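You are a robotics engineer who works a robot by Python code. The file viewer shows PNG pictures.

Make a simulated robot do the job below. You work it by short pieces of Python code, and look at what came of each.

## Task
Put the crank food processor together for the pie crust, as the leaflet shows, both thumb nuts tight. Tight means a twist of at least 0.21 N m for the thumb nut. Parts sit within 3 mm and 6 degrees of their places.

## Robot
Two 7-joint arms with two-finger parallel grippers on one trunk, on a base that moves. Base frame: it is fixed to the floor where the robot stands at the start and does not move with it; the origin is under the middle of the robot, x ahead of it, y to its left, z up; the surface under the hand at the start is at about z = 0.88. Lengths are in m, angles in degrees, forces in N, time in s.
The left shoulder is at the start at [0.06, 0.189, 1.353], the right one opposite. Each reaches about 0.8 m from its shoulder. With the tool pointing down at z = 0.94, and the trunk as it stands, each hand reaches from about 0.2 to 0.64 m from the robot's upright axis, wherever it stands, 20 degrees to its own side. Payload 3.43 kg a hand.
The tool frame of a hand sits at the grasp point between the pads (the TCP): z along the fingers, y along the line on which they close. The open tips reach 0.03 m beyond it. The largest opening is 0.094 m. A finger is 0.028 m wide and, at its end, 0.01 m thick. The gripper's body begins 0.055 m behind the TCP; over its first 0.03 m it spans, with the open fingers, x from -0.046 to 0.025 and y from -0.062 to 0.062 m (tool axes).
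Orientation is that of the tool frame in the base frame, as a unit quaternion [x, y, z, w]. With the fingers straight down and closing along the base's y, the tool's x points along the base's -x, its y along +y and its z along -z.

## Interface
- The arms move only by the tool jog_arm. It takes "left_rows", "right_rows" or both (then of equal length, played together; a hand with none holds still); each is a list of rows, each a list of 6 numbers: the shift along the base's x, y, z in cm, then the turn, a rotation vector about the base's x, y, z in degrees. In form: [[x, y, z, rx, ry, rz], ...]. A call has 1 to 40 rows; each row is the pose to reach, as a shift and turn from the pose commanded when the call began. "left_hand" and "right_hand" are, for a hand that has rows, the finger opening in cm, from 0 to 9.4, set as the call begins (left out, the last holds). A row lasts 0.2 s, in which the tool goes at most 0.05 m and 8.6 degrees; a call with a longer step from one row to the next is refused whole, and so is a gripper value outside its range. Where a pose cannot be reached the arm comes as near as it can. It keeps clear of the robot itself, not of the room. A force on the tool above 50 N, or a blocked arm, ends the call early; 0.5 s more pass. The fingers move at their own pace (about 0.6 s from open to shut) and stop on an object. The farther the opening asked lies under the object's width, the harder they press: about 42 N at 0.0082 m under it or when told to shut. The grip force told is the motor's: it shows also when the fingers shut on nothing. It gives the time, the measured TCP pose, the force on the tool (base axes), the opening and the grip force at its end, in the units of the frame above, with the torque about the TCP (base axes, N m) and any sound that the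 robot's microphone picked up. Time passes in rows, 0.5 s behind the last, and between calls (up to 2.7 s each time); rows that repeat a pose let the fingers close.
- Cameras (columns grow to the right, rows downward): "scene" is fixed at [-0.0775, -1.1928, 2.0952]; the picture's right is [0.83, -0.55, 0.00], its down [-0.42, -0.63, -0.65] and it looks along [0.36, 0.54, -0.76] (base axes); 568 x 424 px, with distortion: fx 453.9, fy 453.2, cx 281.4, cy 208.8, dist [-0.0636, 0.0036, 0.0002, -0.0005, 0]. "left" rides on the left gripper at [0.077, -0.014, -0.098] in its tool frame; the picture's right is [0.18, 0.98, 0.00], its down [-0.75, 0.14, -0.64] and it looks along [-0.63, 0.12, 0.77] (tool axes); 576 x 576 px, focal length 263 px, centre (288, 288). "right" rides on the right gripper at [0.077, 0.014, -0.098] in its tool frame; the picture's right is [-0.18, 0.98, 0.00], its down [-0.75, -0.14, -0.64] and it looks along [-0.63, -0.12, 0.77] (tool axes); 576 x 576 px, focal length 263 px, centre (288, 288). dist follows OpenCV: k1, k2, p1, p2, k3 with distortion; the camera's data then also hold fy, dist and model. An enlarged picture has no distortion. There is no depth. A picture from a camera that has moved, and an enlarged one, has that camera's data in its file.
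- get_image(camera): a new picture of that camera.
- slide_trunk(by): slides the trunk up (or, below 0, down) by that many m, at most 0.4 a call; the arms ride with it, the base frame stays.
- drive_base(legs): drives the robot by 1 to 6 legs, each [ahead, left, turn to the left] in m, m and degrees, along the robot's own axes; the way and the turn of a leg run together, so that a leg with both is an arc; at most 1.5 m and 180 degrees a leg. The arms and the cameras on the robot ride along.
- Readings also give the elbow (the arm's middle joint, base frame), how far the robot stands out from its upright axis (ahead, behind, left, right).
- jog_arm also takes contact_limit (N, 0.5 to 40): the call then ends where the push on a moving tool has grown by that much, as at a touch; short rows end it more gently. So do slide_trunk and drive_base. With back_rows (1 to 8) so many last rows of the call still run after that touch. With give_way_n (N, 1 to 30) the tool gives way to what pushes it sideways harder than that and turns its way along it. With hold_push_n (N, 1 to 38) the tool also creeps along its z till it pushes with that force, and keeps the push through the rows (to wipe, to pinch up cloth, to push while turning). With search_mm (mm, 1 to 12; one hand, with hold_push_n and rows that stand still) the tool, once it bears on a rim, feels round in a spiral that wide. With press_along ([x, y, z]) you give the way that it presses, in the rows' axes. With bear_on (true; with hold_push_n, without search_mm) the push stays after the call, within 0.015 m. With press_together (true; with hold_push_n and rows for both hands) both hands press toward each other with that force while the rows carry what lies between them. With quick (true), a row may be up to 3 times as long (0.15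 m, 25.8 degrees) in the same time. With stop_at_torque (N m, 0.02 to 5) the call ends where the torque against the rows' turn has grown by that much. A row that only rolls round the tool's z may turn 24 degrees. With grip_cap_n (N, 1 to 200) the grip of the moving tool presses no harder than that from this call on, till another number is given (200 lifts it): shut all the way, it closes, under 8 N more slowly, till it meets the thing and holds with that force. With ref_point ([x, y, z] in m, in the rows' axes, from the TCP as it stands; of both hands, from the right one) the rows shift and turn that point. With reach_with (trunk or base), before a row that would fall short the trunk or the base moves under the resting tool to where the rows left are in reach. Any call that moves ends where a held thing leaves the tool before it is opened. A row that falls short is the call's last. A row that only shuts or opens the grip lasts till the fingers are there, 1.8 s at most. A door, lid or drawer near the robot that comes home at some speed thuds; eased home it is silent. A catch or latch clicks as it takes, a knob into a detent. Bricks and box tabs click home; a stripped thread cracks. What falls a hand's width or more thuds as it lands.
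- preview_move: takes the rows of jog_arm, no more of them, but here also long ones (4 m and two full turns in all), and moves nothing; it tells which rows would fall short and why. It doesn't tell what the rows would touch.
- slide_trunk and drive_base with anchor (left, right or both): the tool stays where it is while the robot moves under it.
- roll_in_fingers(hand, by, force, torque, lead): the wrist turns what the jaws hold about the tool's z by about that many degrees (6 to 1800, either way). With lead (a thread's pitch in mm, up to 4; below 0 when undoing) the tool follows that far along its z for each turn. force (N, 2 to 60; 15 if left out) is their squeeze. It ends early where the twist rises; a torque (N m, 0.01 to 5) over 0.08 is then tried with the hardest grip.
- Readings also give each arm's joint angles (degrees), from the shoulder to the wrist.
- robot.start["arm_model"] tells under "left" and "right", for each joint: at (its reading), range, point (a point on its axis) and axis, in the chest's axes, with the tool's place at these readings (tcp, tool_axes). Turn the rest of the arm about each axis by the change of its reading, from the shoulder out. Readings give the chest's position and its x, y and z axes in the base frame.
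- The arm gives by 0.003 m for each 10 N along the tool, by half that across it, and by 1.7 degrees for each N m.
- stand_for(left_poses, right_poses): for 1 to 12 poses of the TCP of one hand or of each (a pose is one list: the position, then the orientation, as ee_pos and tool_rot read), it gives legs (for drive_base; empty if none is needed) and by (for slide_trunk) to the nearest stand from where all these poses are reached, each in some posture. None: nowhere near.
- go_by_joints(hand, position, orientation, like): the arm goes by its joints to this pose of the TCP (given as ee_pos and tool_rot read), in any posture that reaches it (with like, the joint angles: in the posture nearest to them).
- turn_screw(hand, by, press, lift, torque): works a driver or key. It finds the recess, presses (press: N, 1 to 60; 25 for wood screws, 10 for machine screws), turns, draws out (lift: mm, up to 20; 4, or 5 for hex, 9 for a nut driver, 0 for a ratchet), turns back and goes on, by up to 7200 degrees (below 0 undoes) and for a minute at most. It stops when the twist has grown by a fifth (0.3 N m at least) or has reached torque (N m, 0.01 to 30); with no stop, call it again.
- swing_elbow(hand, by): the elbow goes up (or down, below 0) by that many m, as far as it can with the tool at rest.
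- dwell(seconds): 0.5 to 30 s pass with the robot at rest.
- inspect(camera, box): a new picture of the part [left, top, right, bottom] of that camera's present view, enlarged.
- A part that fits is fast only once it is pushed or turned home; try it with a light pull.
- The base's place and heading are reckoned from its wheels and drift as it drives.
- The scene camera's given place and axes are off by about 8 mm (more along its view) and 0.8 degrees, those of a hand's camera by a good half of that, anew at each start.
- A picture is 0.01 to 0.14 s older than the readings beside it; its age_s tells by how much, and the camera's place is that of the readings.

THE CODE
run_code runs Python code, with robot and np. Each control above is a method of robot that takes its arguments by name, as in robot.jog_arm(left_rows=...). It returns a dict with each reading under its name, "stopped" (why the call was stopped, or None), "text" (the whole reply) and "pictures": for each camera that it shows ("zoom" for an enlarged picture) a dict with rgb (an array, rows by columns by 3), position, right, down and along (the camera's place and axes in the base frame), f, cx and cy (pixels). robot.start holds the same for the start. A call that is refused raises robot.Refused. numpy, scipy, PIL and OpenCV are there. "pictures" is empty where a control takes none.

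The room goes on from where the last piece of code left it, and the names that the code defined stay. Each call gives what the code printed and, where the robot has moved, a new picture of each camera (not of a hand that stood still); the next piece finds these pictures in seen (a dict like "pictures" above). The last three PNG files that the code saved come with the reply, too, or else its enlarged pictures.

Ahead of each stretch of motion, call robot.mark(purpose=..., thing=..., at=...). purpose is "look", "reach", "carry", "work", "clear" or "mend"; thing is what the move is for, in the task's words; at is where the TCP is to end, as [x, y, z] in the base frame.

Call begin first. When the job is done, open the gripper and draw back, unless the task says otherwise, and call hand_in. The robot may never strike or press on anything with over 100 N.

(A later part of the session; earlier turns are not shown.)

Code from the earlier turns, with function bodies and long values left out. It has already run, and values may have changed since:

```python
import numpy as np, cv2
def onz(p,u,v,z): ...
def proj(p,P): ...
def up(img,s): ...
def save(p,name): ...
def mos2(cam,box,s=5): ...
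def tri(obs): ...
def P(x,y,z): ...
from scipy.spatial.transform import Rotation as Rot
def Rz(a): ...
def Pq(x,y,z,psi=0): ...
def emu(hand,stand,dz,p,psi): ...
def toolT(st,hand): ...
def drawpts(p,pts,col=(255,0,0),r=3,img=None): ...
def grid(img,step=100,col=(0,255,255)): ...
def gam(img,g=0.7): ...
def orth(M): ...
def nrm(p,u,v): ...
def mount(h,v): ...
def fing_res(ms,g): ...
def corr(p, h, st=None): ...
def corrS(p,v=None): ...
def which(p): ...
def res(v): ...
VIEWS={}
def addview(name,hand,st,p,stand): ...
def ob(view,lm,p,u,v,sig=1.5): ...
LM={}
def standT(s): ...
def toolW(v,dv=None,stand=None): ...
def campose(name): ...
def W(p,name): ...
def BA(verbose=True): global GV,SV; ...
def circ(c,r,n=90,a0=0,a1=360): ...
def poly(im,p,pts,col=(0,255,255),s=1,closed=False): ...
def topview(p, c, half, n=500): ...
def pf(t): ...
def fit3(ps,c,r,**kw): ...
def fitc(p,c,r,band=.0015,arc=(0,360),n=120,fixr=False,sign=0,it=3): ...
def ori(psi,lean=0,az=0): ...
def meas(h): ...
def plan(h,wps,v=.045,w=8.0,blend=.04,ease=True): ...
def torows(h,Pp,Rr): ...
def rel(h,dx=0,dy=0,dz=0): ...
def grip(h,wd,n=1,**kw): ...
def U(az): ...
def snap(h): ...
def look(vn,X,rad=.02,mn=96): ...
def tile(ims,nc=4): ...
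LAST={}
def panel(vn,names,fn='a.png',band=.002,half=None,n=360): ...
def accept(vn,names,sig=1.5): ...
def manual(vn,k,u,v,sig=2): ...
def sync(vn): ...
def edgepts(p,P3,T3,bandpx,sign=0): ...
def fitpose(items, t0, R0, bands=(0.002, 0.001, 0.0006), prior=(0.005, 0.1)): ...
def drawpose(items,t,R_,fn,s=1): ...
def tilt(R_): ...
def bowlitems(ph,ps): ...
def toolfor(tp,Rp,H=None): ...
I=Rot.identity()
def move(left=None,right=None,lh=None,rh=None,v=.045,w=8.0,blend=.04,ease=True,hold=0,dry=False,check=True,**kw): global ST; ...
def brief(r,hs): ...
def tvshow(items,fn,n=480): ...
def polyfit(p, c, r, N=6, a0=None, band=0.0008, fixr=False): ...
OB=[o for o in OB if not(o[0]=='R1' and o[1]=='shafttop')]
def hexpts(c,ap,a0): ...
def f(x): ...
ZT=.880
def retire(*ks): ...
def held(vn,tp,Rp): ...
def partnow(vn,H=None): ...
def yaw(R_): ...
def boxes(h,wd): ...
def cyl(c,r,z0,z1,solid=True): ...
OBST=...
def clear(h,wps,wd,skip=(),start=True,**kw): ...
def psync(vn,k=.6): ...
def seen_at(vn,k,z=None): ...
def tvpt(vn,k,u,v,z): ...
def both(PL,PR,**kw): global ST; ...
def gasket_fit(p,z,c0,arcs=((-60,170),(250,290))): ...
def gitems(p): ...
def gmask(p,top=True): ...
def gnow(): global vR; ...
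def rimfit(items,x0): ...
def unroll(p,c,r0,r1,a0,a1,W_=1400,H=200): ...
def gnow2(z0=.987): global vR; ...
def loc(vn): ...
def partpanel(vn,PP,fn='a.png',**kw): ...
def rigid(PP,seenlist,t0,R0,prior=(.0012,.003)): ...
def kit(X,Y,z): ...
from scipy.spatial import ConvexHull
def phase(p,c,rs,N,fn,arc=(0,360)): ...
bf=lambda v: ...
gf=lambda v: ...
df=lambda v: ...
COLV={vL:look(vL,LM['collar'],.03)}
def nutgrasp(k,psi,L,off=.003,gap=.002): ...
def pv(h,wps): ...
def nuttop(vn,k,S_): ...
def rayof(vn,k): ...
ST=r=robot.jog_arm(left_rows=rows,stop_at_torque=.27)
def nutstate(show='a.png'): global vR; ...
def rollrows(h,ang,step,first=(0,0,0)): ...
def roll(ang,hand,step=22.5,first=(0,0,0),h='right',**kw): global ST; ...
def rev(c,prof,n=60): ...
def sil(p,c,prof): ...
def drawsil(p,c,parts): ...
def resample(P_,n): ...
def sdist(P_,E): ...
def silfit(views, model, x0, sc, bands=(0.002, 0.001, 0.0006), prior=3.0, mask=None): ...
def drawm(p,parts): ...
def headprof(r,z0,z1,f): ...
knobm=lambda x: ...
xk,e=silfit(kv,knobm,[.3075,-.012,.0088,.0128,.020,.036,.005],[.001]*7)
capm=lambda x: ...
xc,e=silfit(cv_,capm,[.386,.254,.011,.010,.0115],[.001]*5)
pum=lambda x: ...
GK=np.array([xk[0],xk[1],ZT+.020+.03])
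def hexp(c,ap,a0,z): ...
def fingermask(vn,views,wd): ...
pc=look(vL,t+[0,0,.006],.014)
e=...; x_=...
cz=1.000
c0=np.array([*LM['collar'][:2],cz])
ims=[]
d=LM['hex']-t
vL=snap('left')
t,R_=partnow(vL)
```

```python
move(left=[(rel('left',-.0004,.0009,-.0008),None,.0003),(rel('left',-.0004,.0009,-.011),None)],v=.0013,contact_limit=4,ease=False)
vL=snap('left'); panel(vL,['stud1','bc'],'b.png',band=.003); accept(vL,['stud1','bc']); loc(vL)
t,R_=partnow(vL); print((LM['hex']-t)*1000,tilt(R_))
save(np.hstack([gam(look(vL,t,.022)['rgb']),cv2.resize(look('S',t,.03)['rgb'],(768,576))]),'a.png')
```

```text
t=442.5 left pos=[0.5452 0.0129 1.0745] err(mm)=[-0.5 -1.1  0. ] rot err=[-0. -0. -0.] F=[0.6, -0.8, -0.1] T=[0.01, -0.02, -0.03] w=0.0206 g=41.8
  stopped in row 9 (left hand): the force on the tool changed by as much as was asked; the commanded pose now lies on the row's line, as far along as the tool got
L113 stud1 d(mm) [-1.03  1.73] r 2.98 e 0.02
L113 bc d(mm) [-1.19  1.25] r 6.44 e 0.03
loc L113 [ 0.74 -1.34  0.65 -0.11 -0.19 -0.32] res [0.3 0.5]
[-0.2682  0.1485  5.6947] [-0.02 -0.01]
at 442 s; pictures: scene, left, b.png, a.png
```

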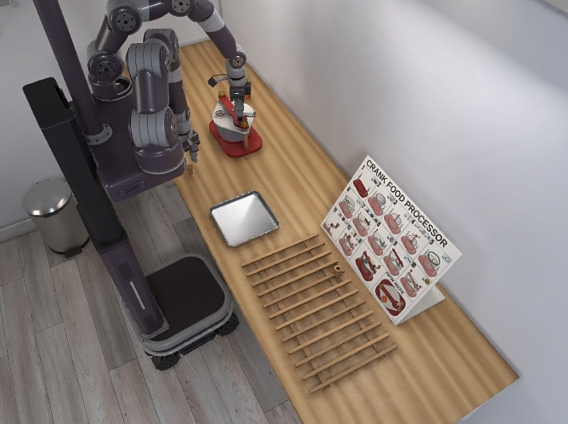

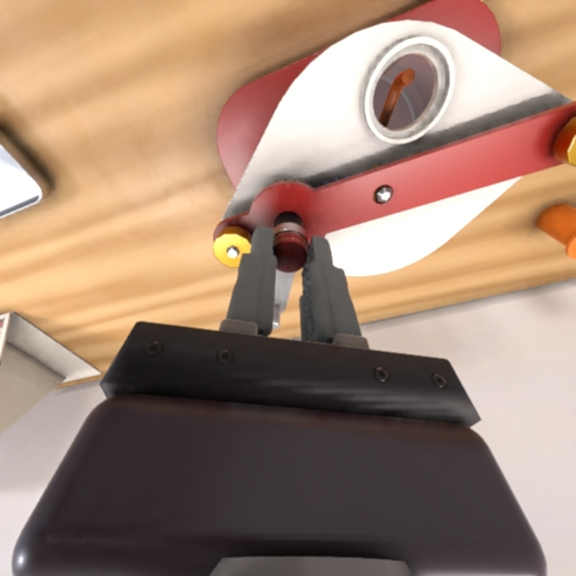

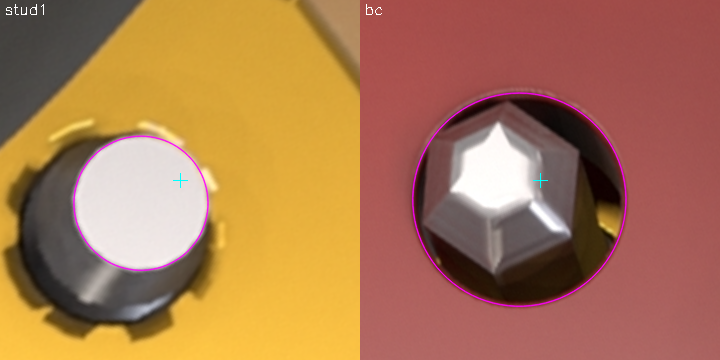

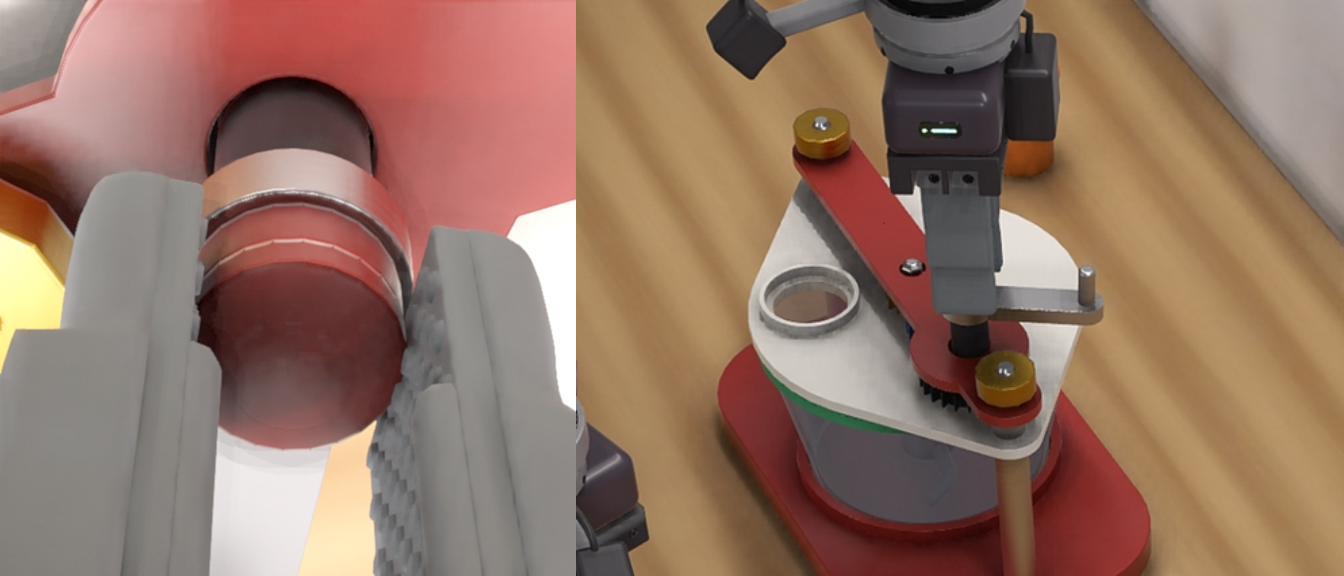

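```python
robot.mark(purpose='work',thing='red cap',at=[float(x) for x in rel('left',dz=-.002)])
r=move(left=[(rel('left',0,0,-.0105),None)],v=.001,contact_limit=20,ease=False)
vL=snap('left'); panel(vL,['stud1','bc'],'b.png',band=.003); accept(vL,['stud1','bc']); loc(vL)
t,R_=partnow(vL); print((LM['hex']-t)*1000,tilt(R_))
save(np.hstack([gam(look(vL,t,.022)['rgb']),cv2.resize(look('S',t,.03)['rgb'],(768,576))]),'a.png')
```

```text
t=445.2 left pos=[0.5453 0.0131 1.0747] err(mm)=[-0.4 -0.9  0.2] rot err=[ 0.1  0.1 -0. ] F=[0.0, 0.7, 3.1] T=[0.06, 0.0, 0.01] w=0.0206 g=42.0
  heard: snap | stopped in row 11 (left hand): the force on the tool changed by as much as was asked; the commanded pose now lies on the row's line, as far along as the tool got
L114 stud1 d(mm) [-0.91  1.74] r 2.98 e 0.02
L114 bc d(mm) [-1.09  1.24] r 6.46 e 0.03
loc L114 [ 0.64 -1.34  0.66 -0.09 -0.18 -0.34] res [0.4 0.5]
[-0.2233 -0.111   5.5044] [ 0.04 -0.14]
at 445 s; pictures: scene, b.png, a.png
```

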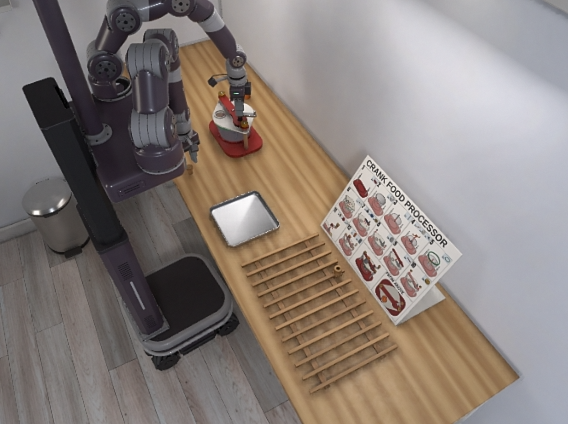

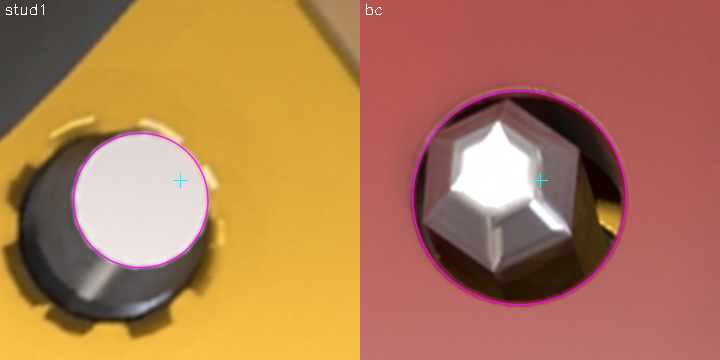

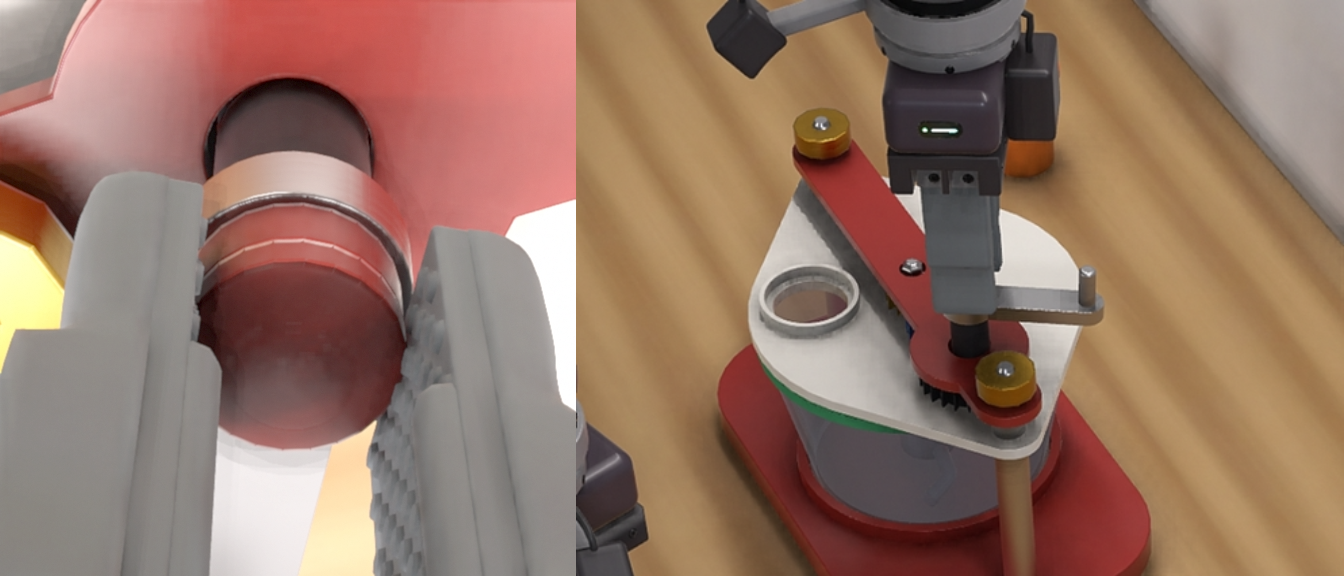

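```python
OBST['cap']=cyl(LM['hex'],.011,1.04,1.0525)
GT=np.array([*LM['tube'][:2],LM['tube'][2]-.019+.03]); RT=ori(-90)
wL=[(rel('left',dz=.035),None,.02),(GT+[.05,.01,.13],RT,.06),(GT+[0,0,.03],RT)]
clear('left',wL+[(GT,RT)],.052,skip=('bowl','cap','crank','biggear')); move(left=wL+[(GT,RT)],dry=True)
vR=snap('right'); pk=look(vR,[xk[0],xk[1],ZT+.02],.022)
x_,e=silfit([pk],lambda x:knobm([*x,*xk[2:]]),xk[:2],[.001]*2,bands=(.003,.0015,.0006)); tt,Rm=toolW(VIEWS[vR]); print(x_,e,tt)
save(drawm(pk,knobm([*x_,*xk[2:]])),'a.png'); print(ST['chest position'])
```

```text
clearance {'post1': (25, 'f2', 0.0), 'nutB': (28, 'f2', 0.0), 'tube': (4, 'F2', 0.98)}
13 rows every row is in reach
[ 0.307  -0.0095] 0.13637484493835092 [ 0.3076 -0.0114  0.957 ]
[0.0902, -0.0723, 1.3475]
at 445 s; pictures: scene, a.png
```

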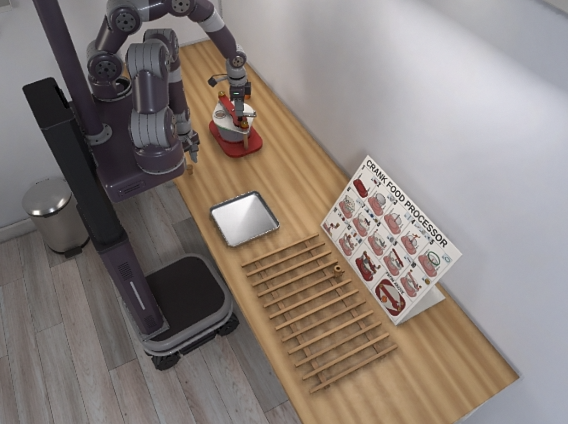

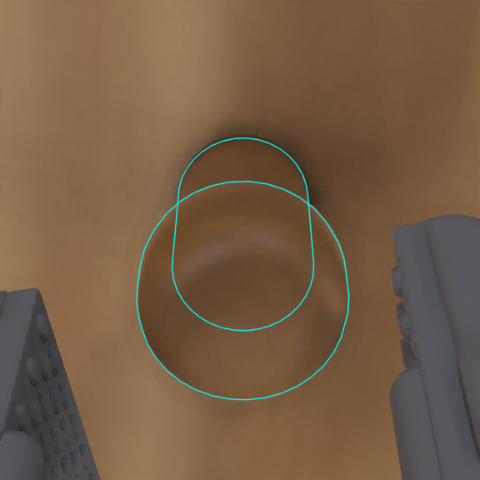

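```python
robot.mark(purpose='clear',thing='red cap',at=[float(x) for x in rel('left',dz=.035)])
grip('left',5.3)
vL=snap('left'); LM['cpin']=LM['hex']+U(-35)*.055; LM['cpin'][2]=1.0555
panel(vL,['stud1','bc','cpin'],'b.png',band=.003); accept(vL,['stud1','bc']); loc(vL); VPIN=vL
d=np.array([*x_,GK[2]])-tt; print(d)
robot.mark(purpose='reach',thing='wooden knob',at=[float(x) for x in GK])
PL=plan('left',wL); PR=plan('right',[(rel('right',d[0]*.7,d[1]*.7,d[2]+.0005),None)],v=.004)
both(PL,PR)
vR=snap('right'); pk=look(vR,[xk[0],xk[1],ZT+.02],.022)
x_,e=silfit([pk],lambda x:knobm([*x,*xk[2:]]),xk[:2],[.001]*2,bands=(.003,.0015,.0006),mask=fingermask(vR,[pk],.036)); tt,Rm=toolW(VIEWS[vR]); print(x_,e,tt)
save(drawm(pk,knobm([*x_,*xk[2:]])),'a.png')
```

```text
t=445.7 left pos=[0.546  0.0143 1.0728] err(mm)=[ 0.3  0.3 -1.7] rot err=[ 0.   0.1 -0. ] F=[0.3, -0.2, -0.2] T=[0.0, 0.01, 0.03] w=0.0524 g=0.0
L116 stud1 d(mm) [2.62 0.74] r 2.63 e 0.09
L116 bc d(mm) [-0.51  1.61] r 6.46 e 0.03
L116 cpin d(mm) [-0.43  2.84] r 3.06 e 0.06
loc L116 [-0.68 -1.59  0.01  0.69 -0.25 -2.59] res [8.2 4.6]
[-0.0006  0.0019 -0.027 ]
t=449.1 left pos=[0.3343 0.1639 0.977 ] err(mm)=[ 0.8 -0.1 -2.3] rot err=[-0.2 -0.2 -0. ] F=[0.0, 0.0, 0.4] T=[-0.02, 0.0, -0.02] w=0.0524 g=0.0
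 right pos=[ 0.3074 -0.0116  0.9296] err(mm)=[ 1.1 -1.3 -1.9] rot err=[ 0.1 -0.1 -0.2] F=[0.2, 0.4, -0.8] T=[0.03, -0.01, -0.04] w=0.0361 g=0.0
[ 0.3079 -0.0103] 0.1358512885248542 [ 0.3079 -0.0112  0.9298]
at 449 s; pictures: scene, right, left, b.png, a.png
```

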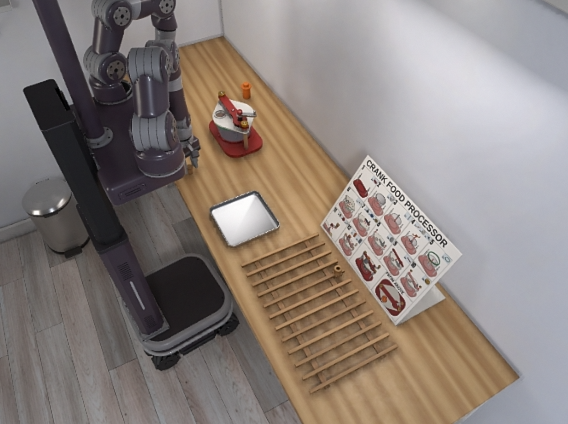

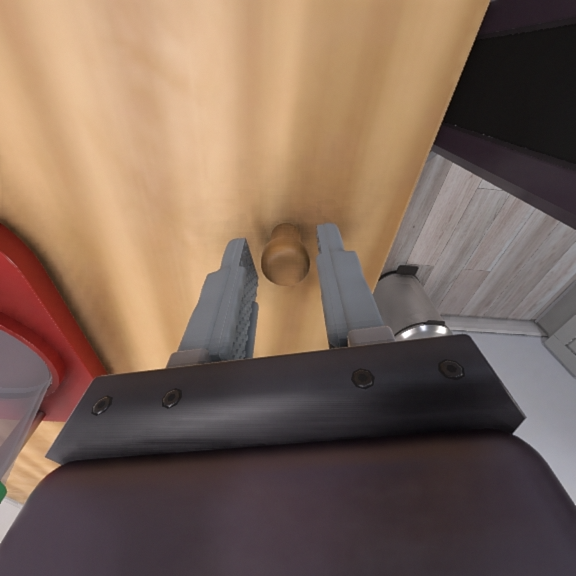

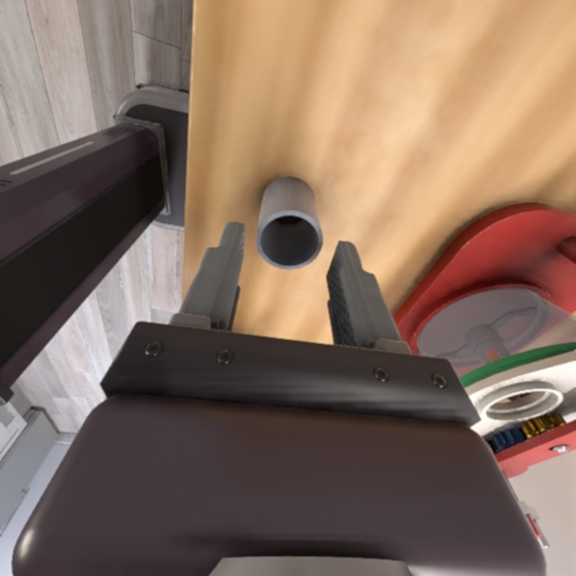

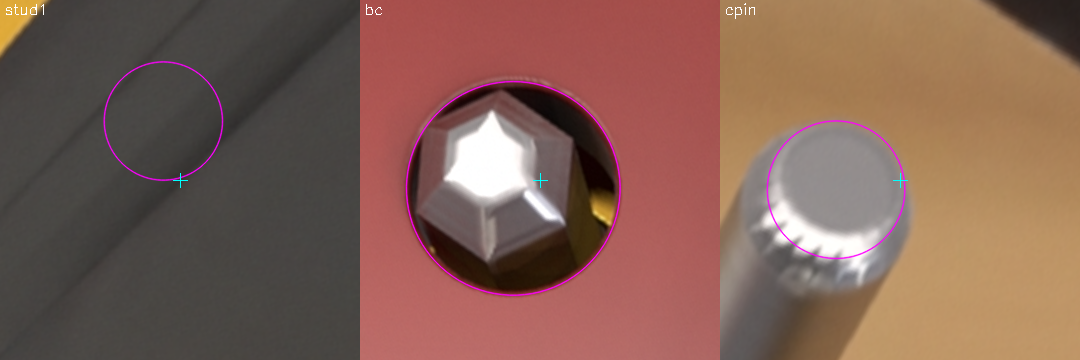

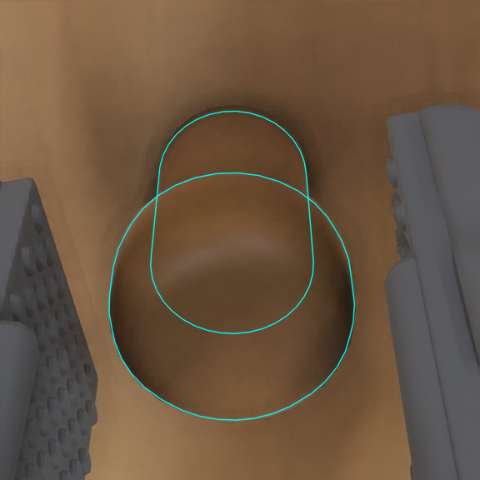

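```python
OB[:]=[o for o in OB if not(o[0]==VPIN and o[1]=='stud1')]; loc(VPIN)
LM['cpin']=tvpt(VPIN,'cpin',838,179,1.0555); dp=LM['cpin']-LM['hex']; print(LM['cpin'],np.linalg.norm(dp[:2]),np.degrees(np.arctan2(dp[1],dp[0])))
grip('right',0,2)
vR=snap('right'); pk=look(vR,[xk[0],xk[1],ZT+.02],.022)
x_,e=silfit([pk],lambda x:knobm([*x,*xk[2:]]),x_,[.001]*2,bands=(.0015,.0006),mask=fingermask(vR,[pk],ST['right_width'])); print(x_,e)
HELD=held(vR,np.array([*x_,ZT]),I); print(HELD[0]); save(drawm(pk,knobm([*x_,*xk[2:]])),'a.png')
tp,Rt=toolfor(LM['cpin']+[0,0,.028],I); print(tp,tilt(Rt))
wps=[(rel('right',.02,0,.19),None,.07),(tp+[-.003,0,.008],Rt,.015),(tp,Rt)]
clear('right',wps,.026); move(right=wps,dry=True)
```

```text
loc L116 [ 0.46 -1.53  0.04 -0.25 -0.11 -0.13] res [0.4]
[ 0.5911 -0.0181  1.0555] 0.05478135240055977 -33.65657419805176
t=449.9 right pos=[ 0.3078 -0.0114  0.9299] err(mm)=[ 1.5 -1.1 -1.6] rot err=[-0.1 -0.1 -0.2] F=[0.5, 0.3, -0.1] T=[-0.05, -0.01, -0.02] w=0.0243 g=41.7
[ 0.3082 -0.0097] 0.20653289768220864
[-0.0014 -0.0001  0.0501]
[ 0.5913 -0.0194  1.1336] [-0.01 -0.11]
clearance {}
12 rows every row is in reach
at 450 s; pictures: scene, right, a.png
```

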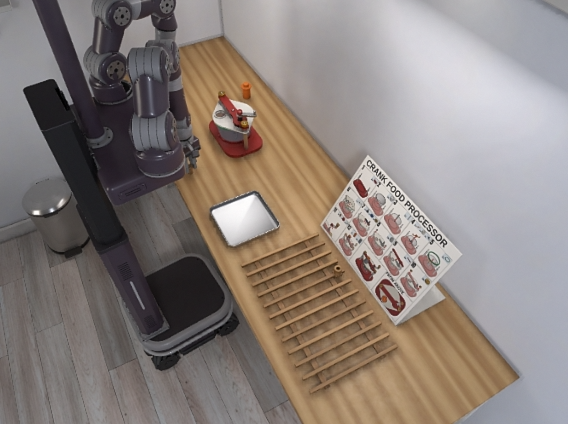

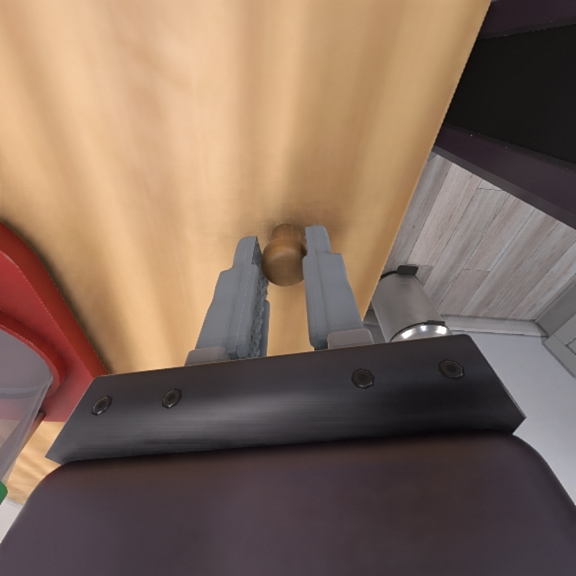

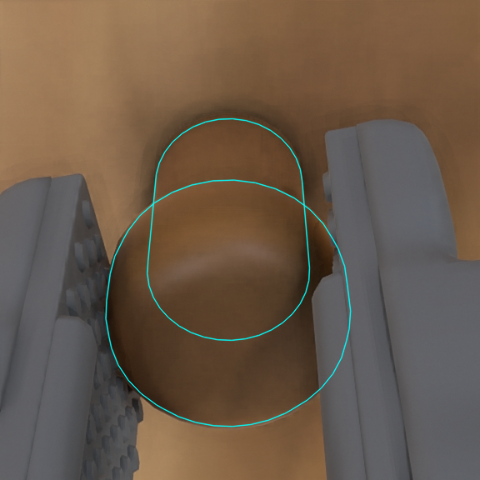

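```python
robot.mark(purpose='carry',thing='wooden knob',at=[float(tp[0]),float(tp[1]),1.089])
BR=np.array([.001,0,-.0015]); wps=[(rel('right',.02,0,.19),None,.07),(tp-BR+[-.003,0,.008],Rt,.015),(tp-BR,Rt)]
move(right=wps)
vR=snap('right'); save(VIEWS[vR]['pic'],'h.png'); print(ST['chest position'],ST['right_joint angles'])
panel(vR,['cpin','stud1','bc','stud2'],'a.png',band=.003)
t,R_=partnow(vR)
save(np.hstack([gam(look(vR,t,.03)['rgb']),cv2.resize(look('S',t,.03)['rgb'],(768,576))]),'b.png')
```

```text
t=452.7 right pos=[ 0.5913 -0.0209  1.1339] err(mm)=[ 1.1 -1.6 -1.2] rot err=[0.  0.1 0. ] F=[0.2, 0.1, 0.1] T=[-0.03, -0.03, 0.01] w=0.0243 g=42.0
[0.092, -0.0733, 1.3339] [-28.9, 40.5, 29.9, 57.1, 0.0, 52.4, -72.0]
R119 cpin d(mm) [ 1.91 -1.34] r 2.8 e 0.05
R119 stud1 d(mm) [0.61 0.78] r 2.98 e 0.0
R119 bc d(mm) [-2.75  2.93] r 6.54 e 0.1
R119 stud2 d(mm) [0.67 1.38] r 2.95 e 0.17
at 453 s; pictures: scene, right, h.png, a.png, b.png
```

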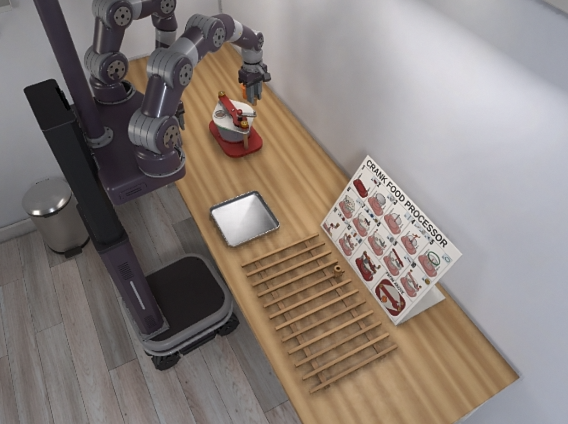

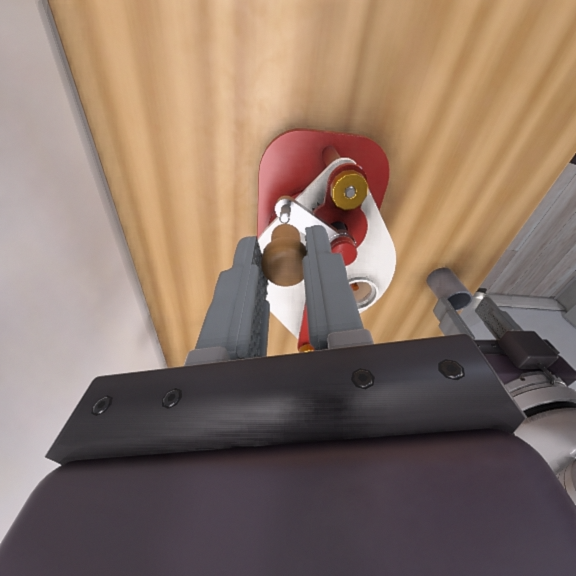

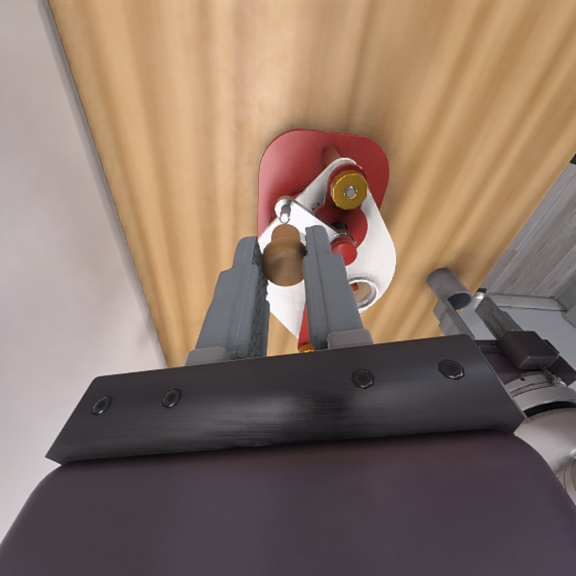

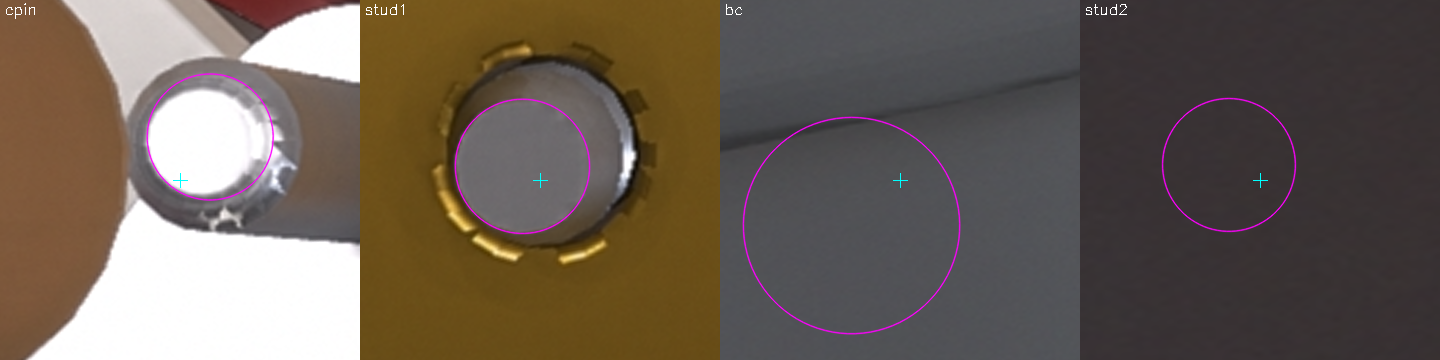

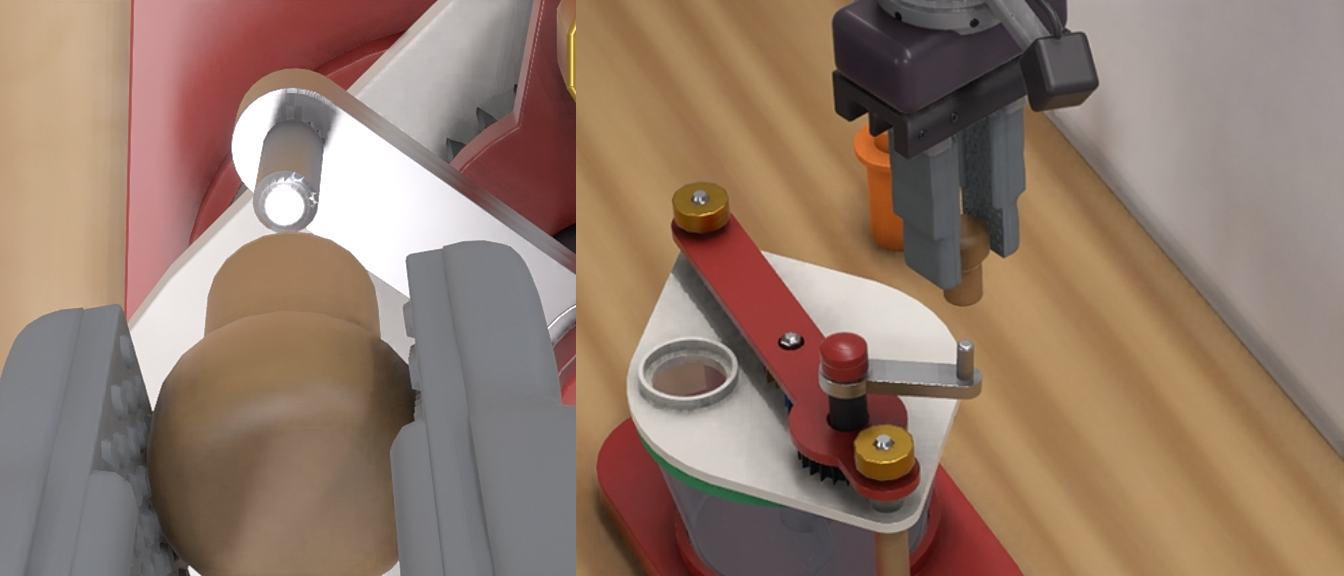

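```python
accept(vR,['stud1']); panel(vR,['tube'],'b.png',band=.004); loc(vR)
def tvray(vn,k,u,v):
    p,c,tv=LAST[(vn,k)]; n=tv['rgb'].shape[0]; X=onz(tv,u%n,v%n,tv['position'][2]-1); a,b=proj(p,X)[0]; return (W(p,vn),a,b)
X,e=tri([tvray(VPIN,'cpin',838,179),tvray(vR,'cpin',201,142)]); dp=X-LM['hex']; print(X,e,np.linalg.norm(dp[:2]),np.degrees(np.arctan2(dp[1],dp[0])))
t,R_=partnow(vR); pk=look(vR,t+[0,0,.018],.022)
def knobat(x):
    Rr=Rot.from_rotvec([x[2],x[3],0]); return [np.array([x[0],x[1],t[2]])+Rr.apply(P_-[0,0,ZT]) for P_ in knobm([0,0,*xk[2:]])]
x_,e=silfit([pk],knobat,[t[0],t[1],0,0],[.001,.001,.02,.02],bands=(.0015,.0006),mask=fingermask(vR,[pk],ST['right_width'])); print((x_[:2]-t[:2])*1000,np.degrees(x_[2:]),e,tilt(R_))
save(drawm(pk,knobat(x_)),'a.png'); print((X[:2]-x_[:2])*1000,t[2]-X[2])
```

```text
R119 tube d(mm) [2.62 3.03] r 20.72 e 0.16
loc R119 [-0.56 -0.67 -0.08 -0.26  0.2   0.11] res [0.3]
[ 0.5924 -0.019   1.0541] [np.float64(0.2), np.float64(0.2)] 0.056294322649155494 -33.68123452076194
[-0.0214 -1.0078] [-3.3044  0.4663] 0.05906898384598264 [ 0.08 -0.04]
[1.14  2.159] 0.029557439140880604
at 453 s; pictures: b.png, a.png
```

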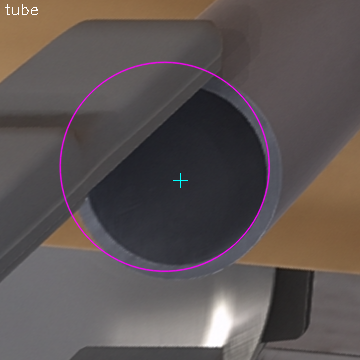

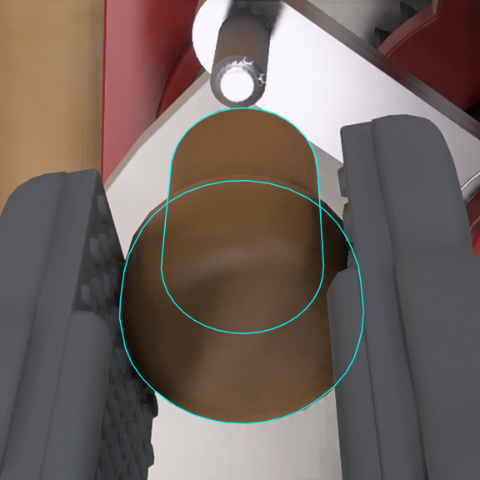

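```python
def upv(vn,s=4):
    p=W(VIEWS[vn]['pic'],vn); return dict(p,rgb=up(p['rgb'],s),f=p['f']*s,cx=p['cx']*s,cy=p['cy']*s)
tk=t.copy(); ims=[]
for vn,wd in (('R117',.036),('R118',.0243),('R119',.0243)):
    p=upv(vn); t=partnow(vn)[0]
    if vn!='R119': t[2]=ZT
    xx,e=silfit([p],knobat,[t[0],t[1],0,0],[.001,.001,.02,.02],bands=(.0015,.001),mask=fingermask(vn,[p],wd)); print(vn,(xx[:2]-t[:2])*1000,np.degrees(xx[2:]),e)
    ims.append(gam(p['rgb'][840:1200,960:1320],.6))
t=tk
ps=look('S',t+[0,0,.0],.005); im=ps['rgb'].copy(); im=up(im,3); q=dict(ps,f=ps['f']*3,cx=ps['cx']*3,cy=ps['cy']*3)
for P_ in knobat([t[0],t[1],0,0]):
    uv=proj(q,P_); cv2.polylines(im,[np.round(uv[ConvexHull(uv).vertices]).astype(np.int32)],True,(0,255,255),1,cv2.LINE_AA)
poly(im,q,circ(X,.0025),(255,0,255))
save(tile([up(i,1.5) for i in ims]),'a.png'); save(im[300:900,550:1150],'b.png')
```

```text
R117 [ 0.0071 -1.4262] [-2.4917  0.1758] 0.053984249221231406
R118 [-0.079  -0.9125] [-2.5755  0.8916] 0.051869975401434044
R119 [ 0.0042 -0.6615] [-1.9184  0.5441] 0.10543092460895478
at 453 s; pictures: a.png, b.png
```

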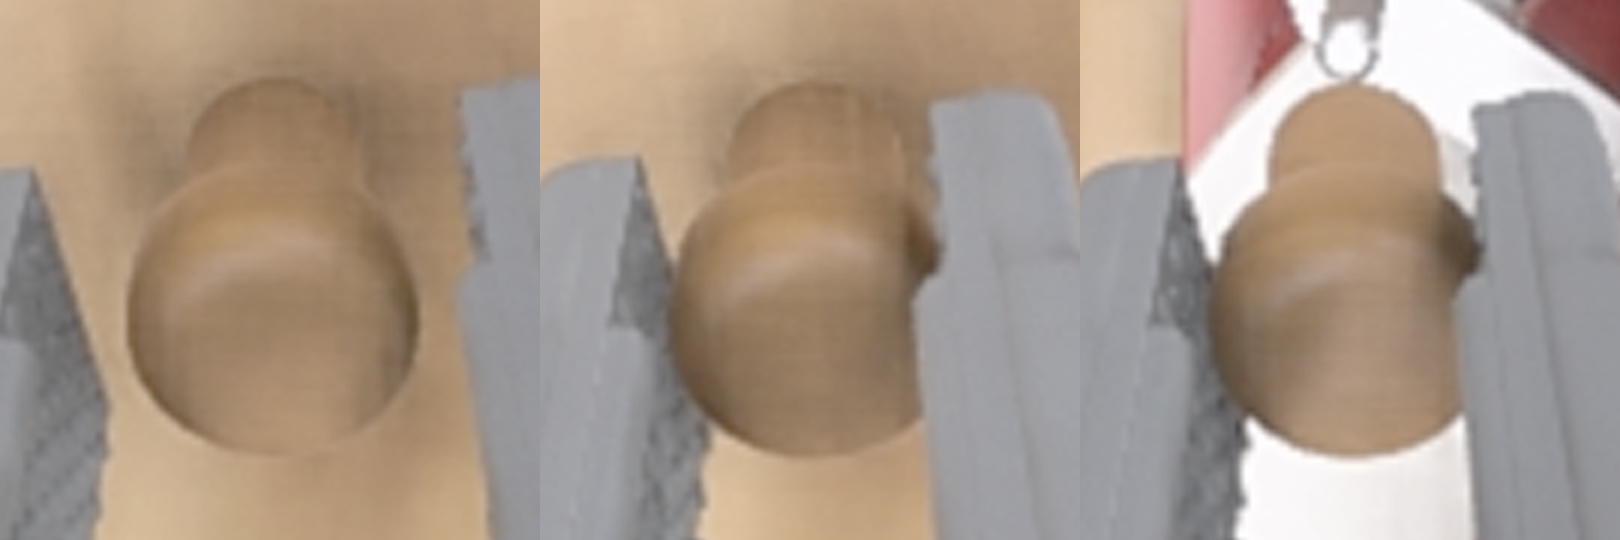

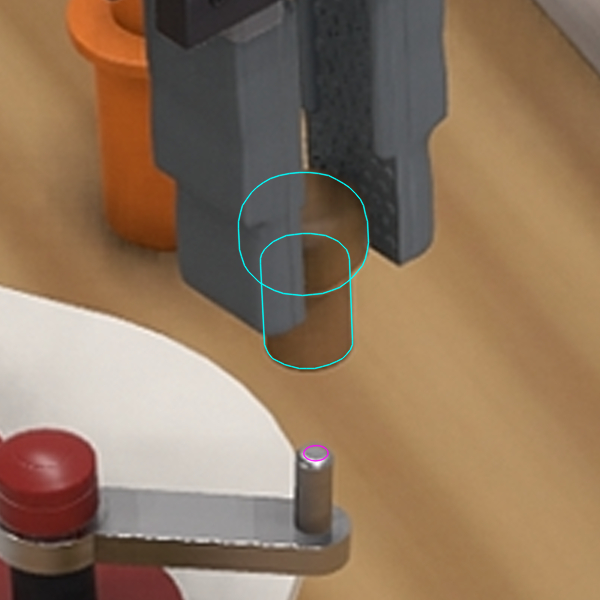

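```python
LM['cpin']=X.copy(); t,R_=partnow(vR); HELD=held(vR,t+[0,-.0003,0],R_); t,R_=partnow(vR); d=X-t; print(d)
move(right=[(rel('right',d[0]*.6,d[1]*.6,d[2]+.0035),None)],v=.01)
vR=snap('right'); panel(vR,['stud1'],'b.png',band=.003); accept(vR,['stud1']); loc(vR)
t,R_=partnow(vR); print((LM['cpin']-t)*1000,tilt(R_))
pz=look(vR,t-[0,0,.006],.016); im=pz['rgb'].copy()
for z in (1.0375,1.043): poly(im,pz,circ([*t[:2],z],.004),(0,255,255))
save(np.hstack([im,cv2.resize(look('S',t,.005)['rgb'][110:310,184:384],(576,576),interpolation=cv2.INTER_CUBIC)]),'a.png')
```

```text
[ 0.0011  0.0015 -0.0296]
t=454.1 right pos=[ 0.593  -0.0192  1.1069] err(mm)=[ 2.  -0.7 -2.1] rot err=[ 0.1 -0.   0. ] F=[0.1, -0.7, -0.4] T=[-0.01, 0.0, 0.0] w=0.0243 g=41.9
R120 stud1 d(mm) [0.61 0.52] r 2.96 e 0.02
loc R120 [-0.56 -0.47 -0.03 -0.14  0.16  0.08] res [0.3]
[-0.1975  0.2811 -2.6825] [ 0.03 -0.1 ]
at 454 s; pictures: scene, right, b.png, a.png
```

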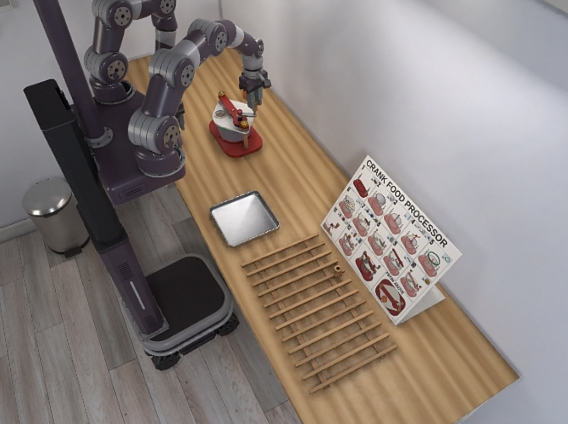

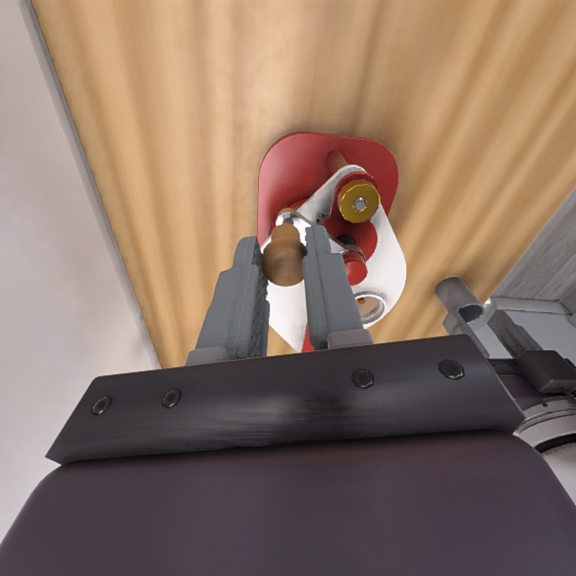

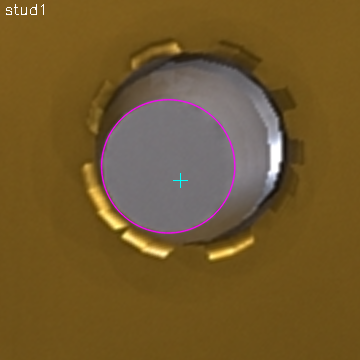

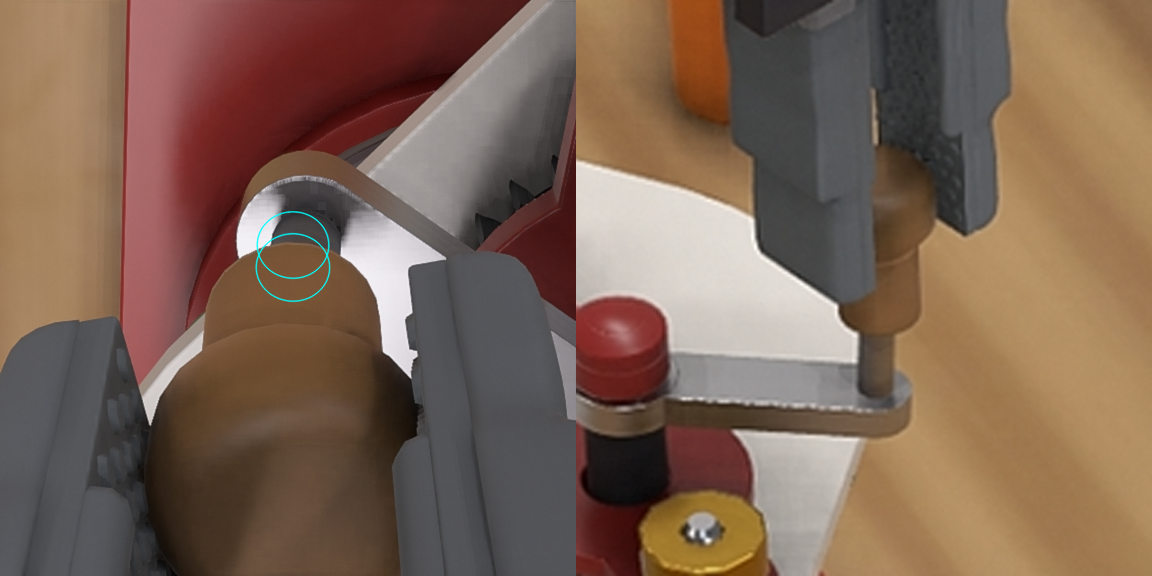

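```python
dl=-U(-34)*.0006
move(right=[(rel('right',dl[0],dl[1],-.021),None)],v=.002,contact_limit=4,ease=False)
vR=snap('right'); panel(vR,['stud1'],'b.png',band=.003); accept(vR,['stud1']); loc(vR)
t,R_=partnow(vR); print((LM['cpin']-t)*1000,tilt(R_))
save(np.hstack([look(vR,t,.016)['rgb'],cv2.resize(look('S',t,.005)['rgb'][110:310,184:384],(576,576),interpolation=cv2.INTER_CUBIC)]),'a.png')
```

```text
t=456.8 right pos=[ 0.5911 -0.0186  1.0865] err(mm)=[ 0.6 -0.5 -1.5] rot err=[ 0.1 -0.   0. ] F=[1.3, 0.2, 1.6] T=[0.01, -0.02, -0.01] w=0.0243 g=41.6
R121 stud1 d(mm) [0.22 1.16] r 2.99 e 0.02
loc R121 [-0.29 -0.96 -0.27 -0.18  0.02  0.15] res [0.3]
[ 0.687  -0.6261 16.9051] [ 0.03 -0.14]
at 457 s; pictures: scene, right, b.png, a.png
```

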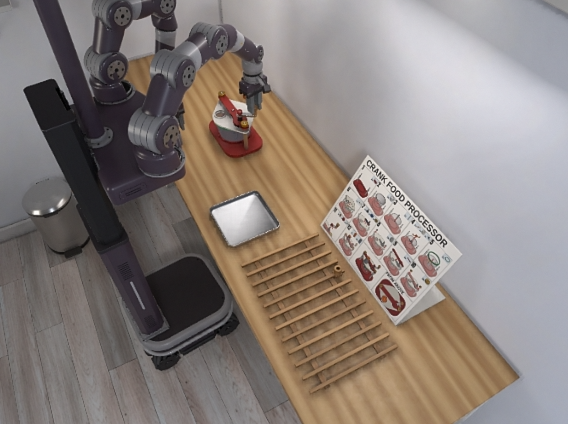

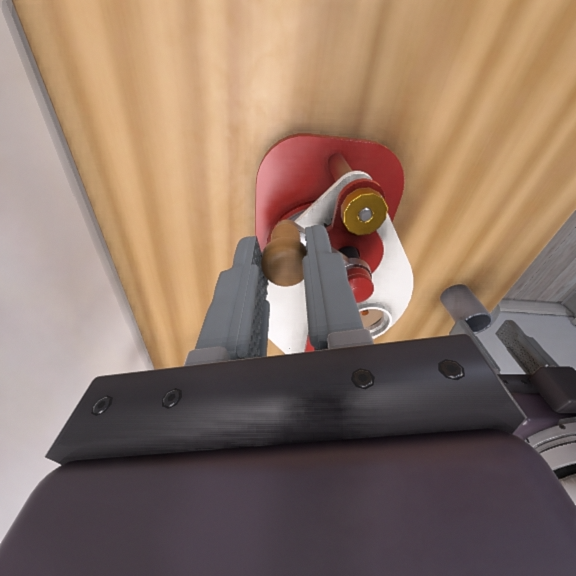

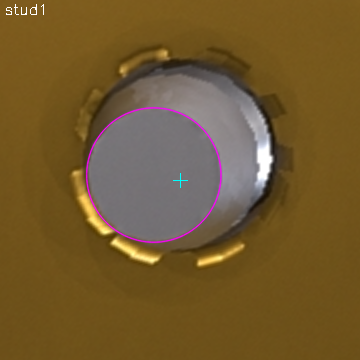

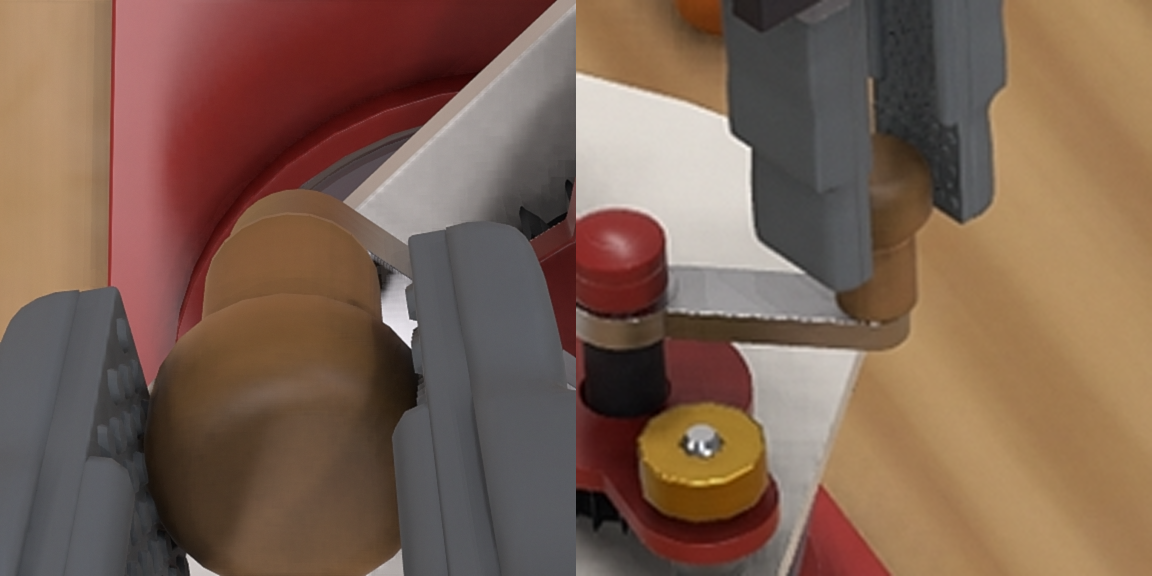

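```python
robot.mark(purpose='work',thing='wooden knob',at=[float(x) for x in rel('right',dz=-.002)])
r=move(right=[(rel('right',0,0,-.009),None)],v=.001,contact_limit=14,ease=False)
vR=snap('right'); panel(vR,['stud1'],'b.png',band=.003); accept(vR,['stud1']); loc(vR)
t,R_=partnow(vR); print((LM['cpin']-t)*1000,tilt(R_))
save(np.hstack([look(vR,t,.016)['rgb'],cv2.resize(look('S',t,.005)['rgb'][110:310,164:364],(576,576),interpolation=cv2.INTER_CUBIC)]),'a.png')
```

```text
t=459.1 right pos=[ 0.5937 -0.0196  1.0816] err(mm)=[ 3.2 -1.5  2.6] rot err=[0.1 0.3 0.2] F=[1.8, -5.5, 10.9] T=[-0.07, 0.3, 0.09] w=0.0241 g=42.5
  heard: snap, pop
R122 stud1 d(mm) [1.41 0.85] r 2.98 e 0.02
loc R122 [-1.32 -0.8   0.01 -0.15  0.21  0.11] res [0.4]
[ 0.0803  0.4154 22.1445] [ 0.36 -0.07]
at 459 s; pictures: scene, right, b.png, a.png
```

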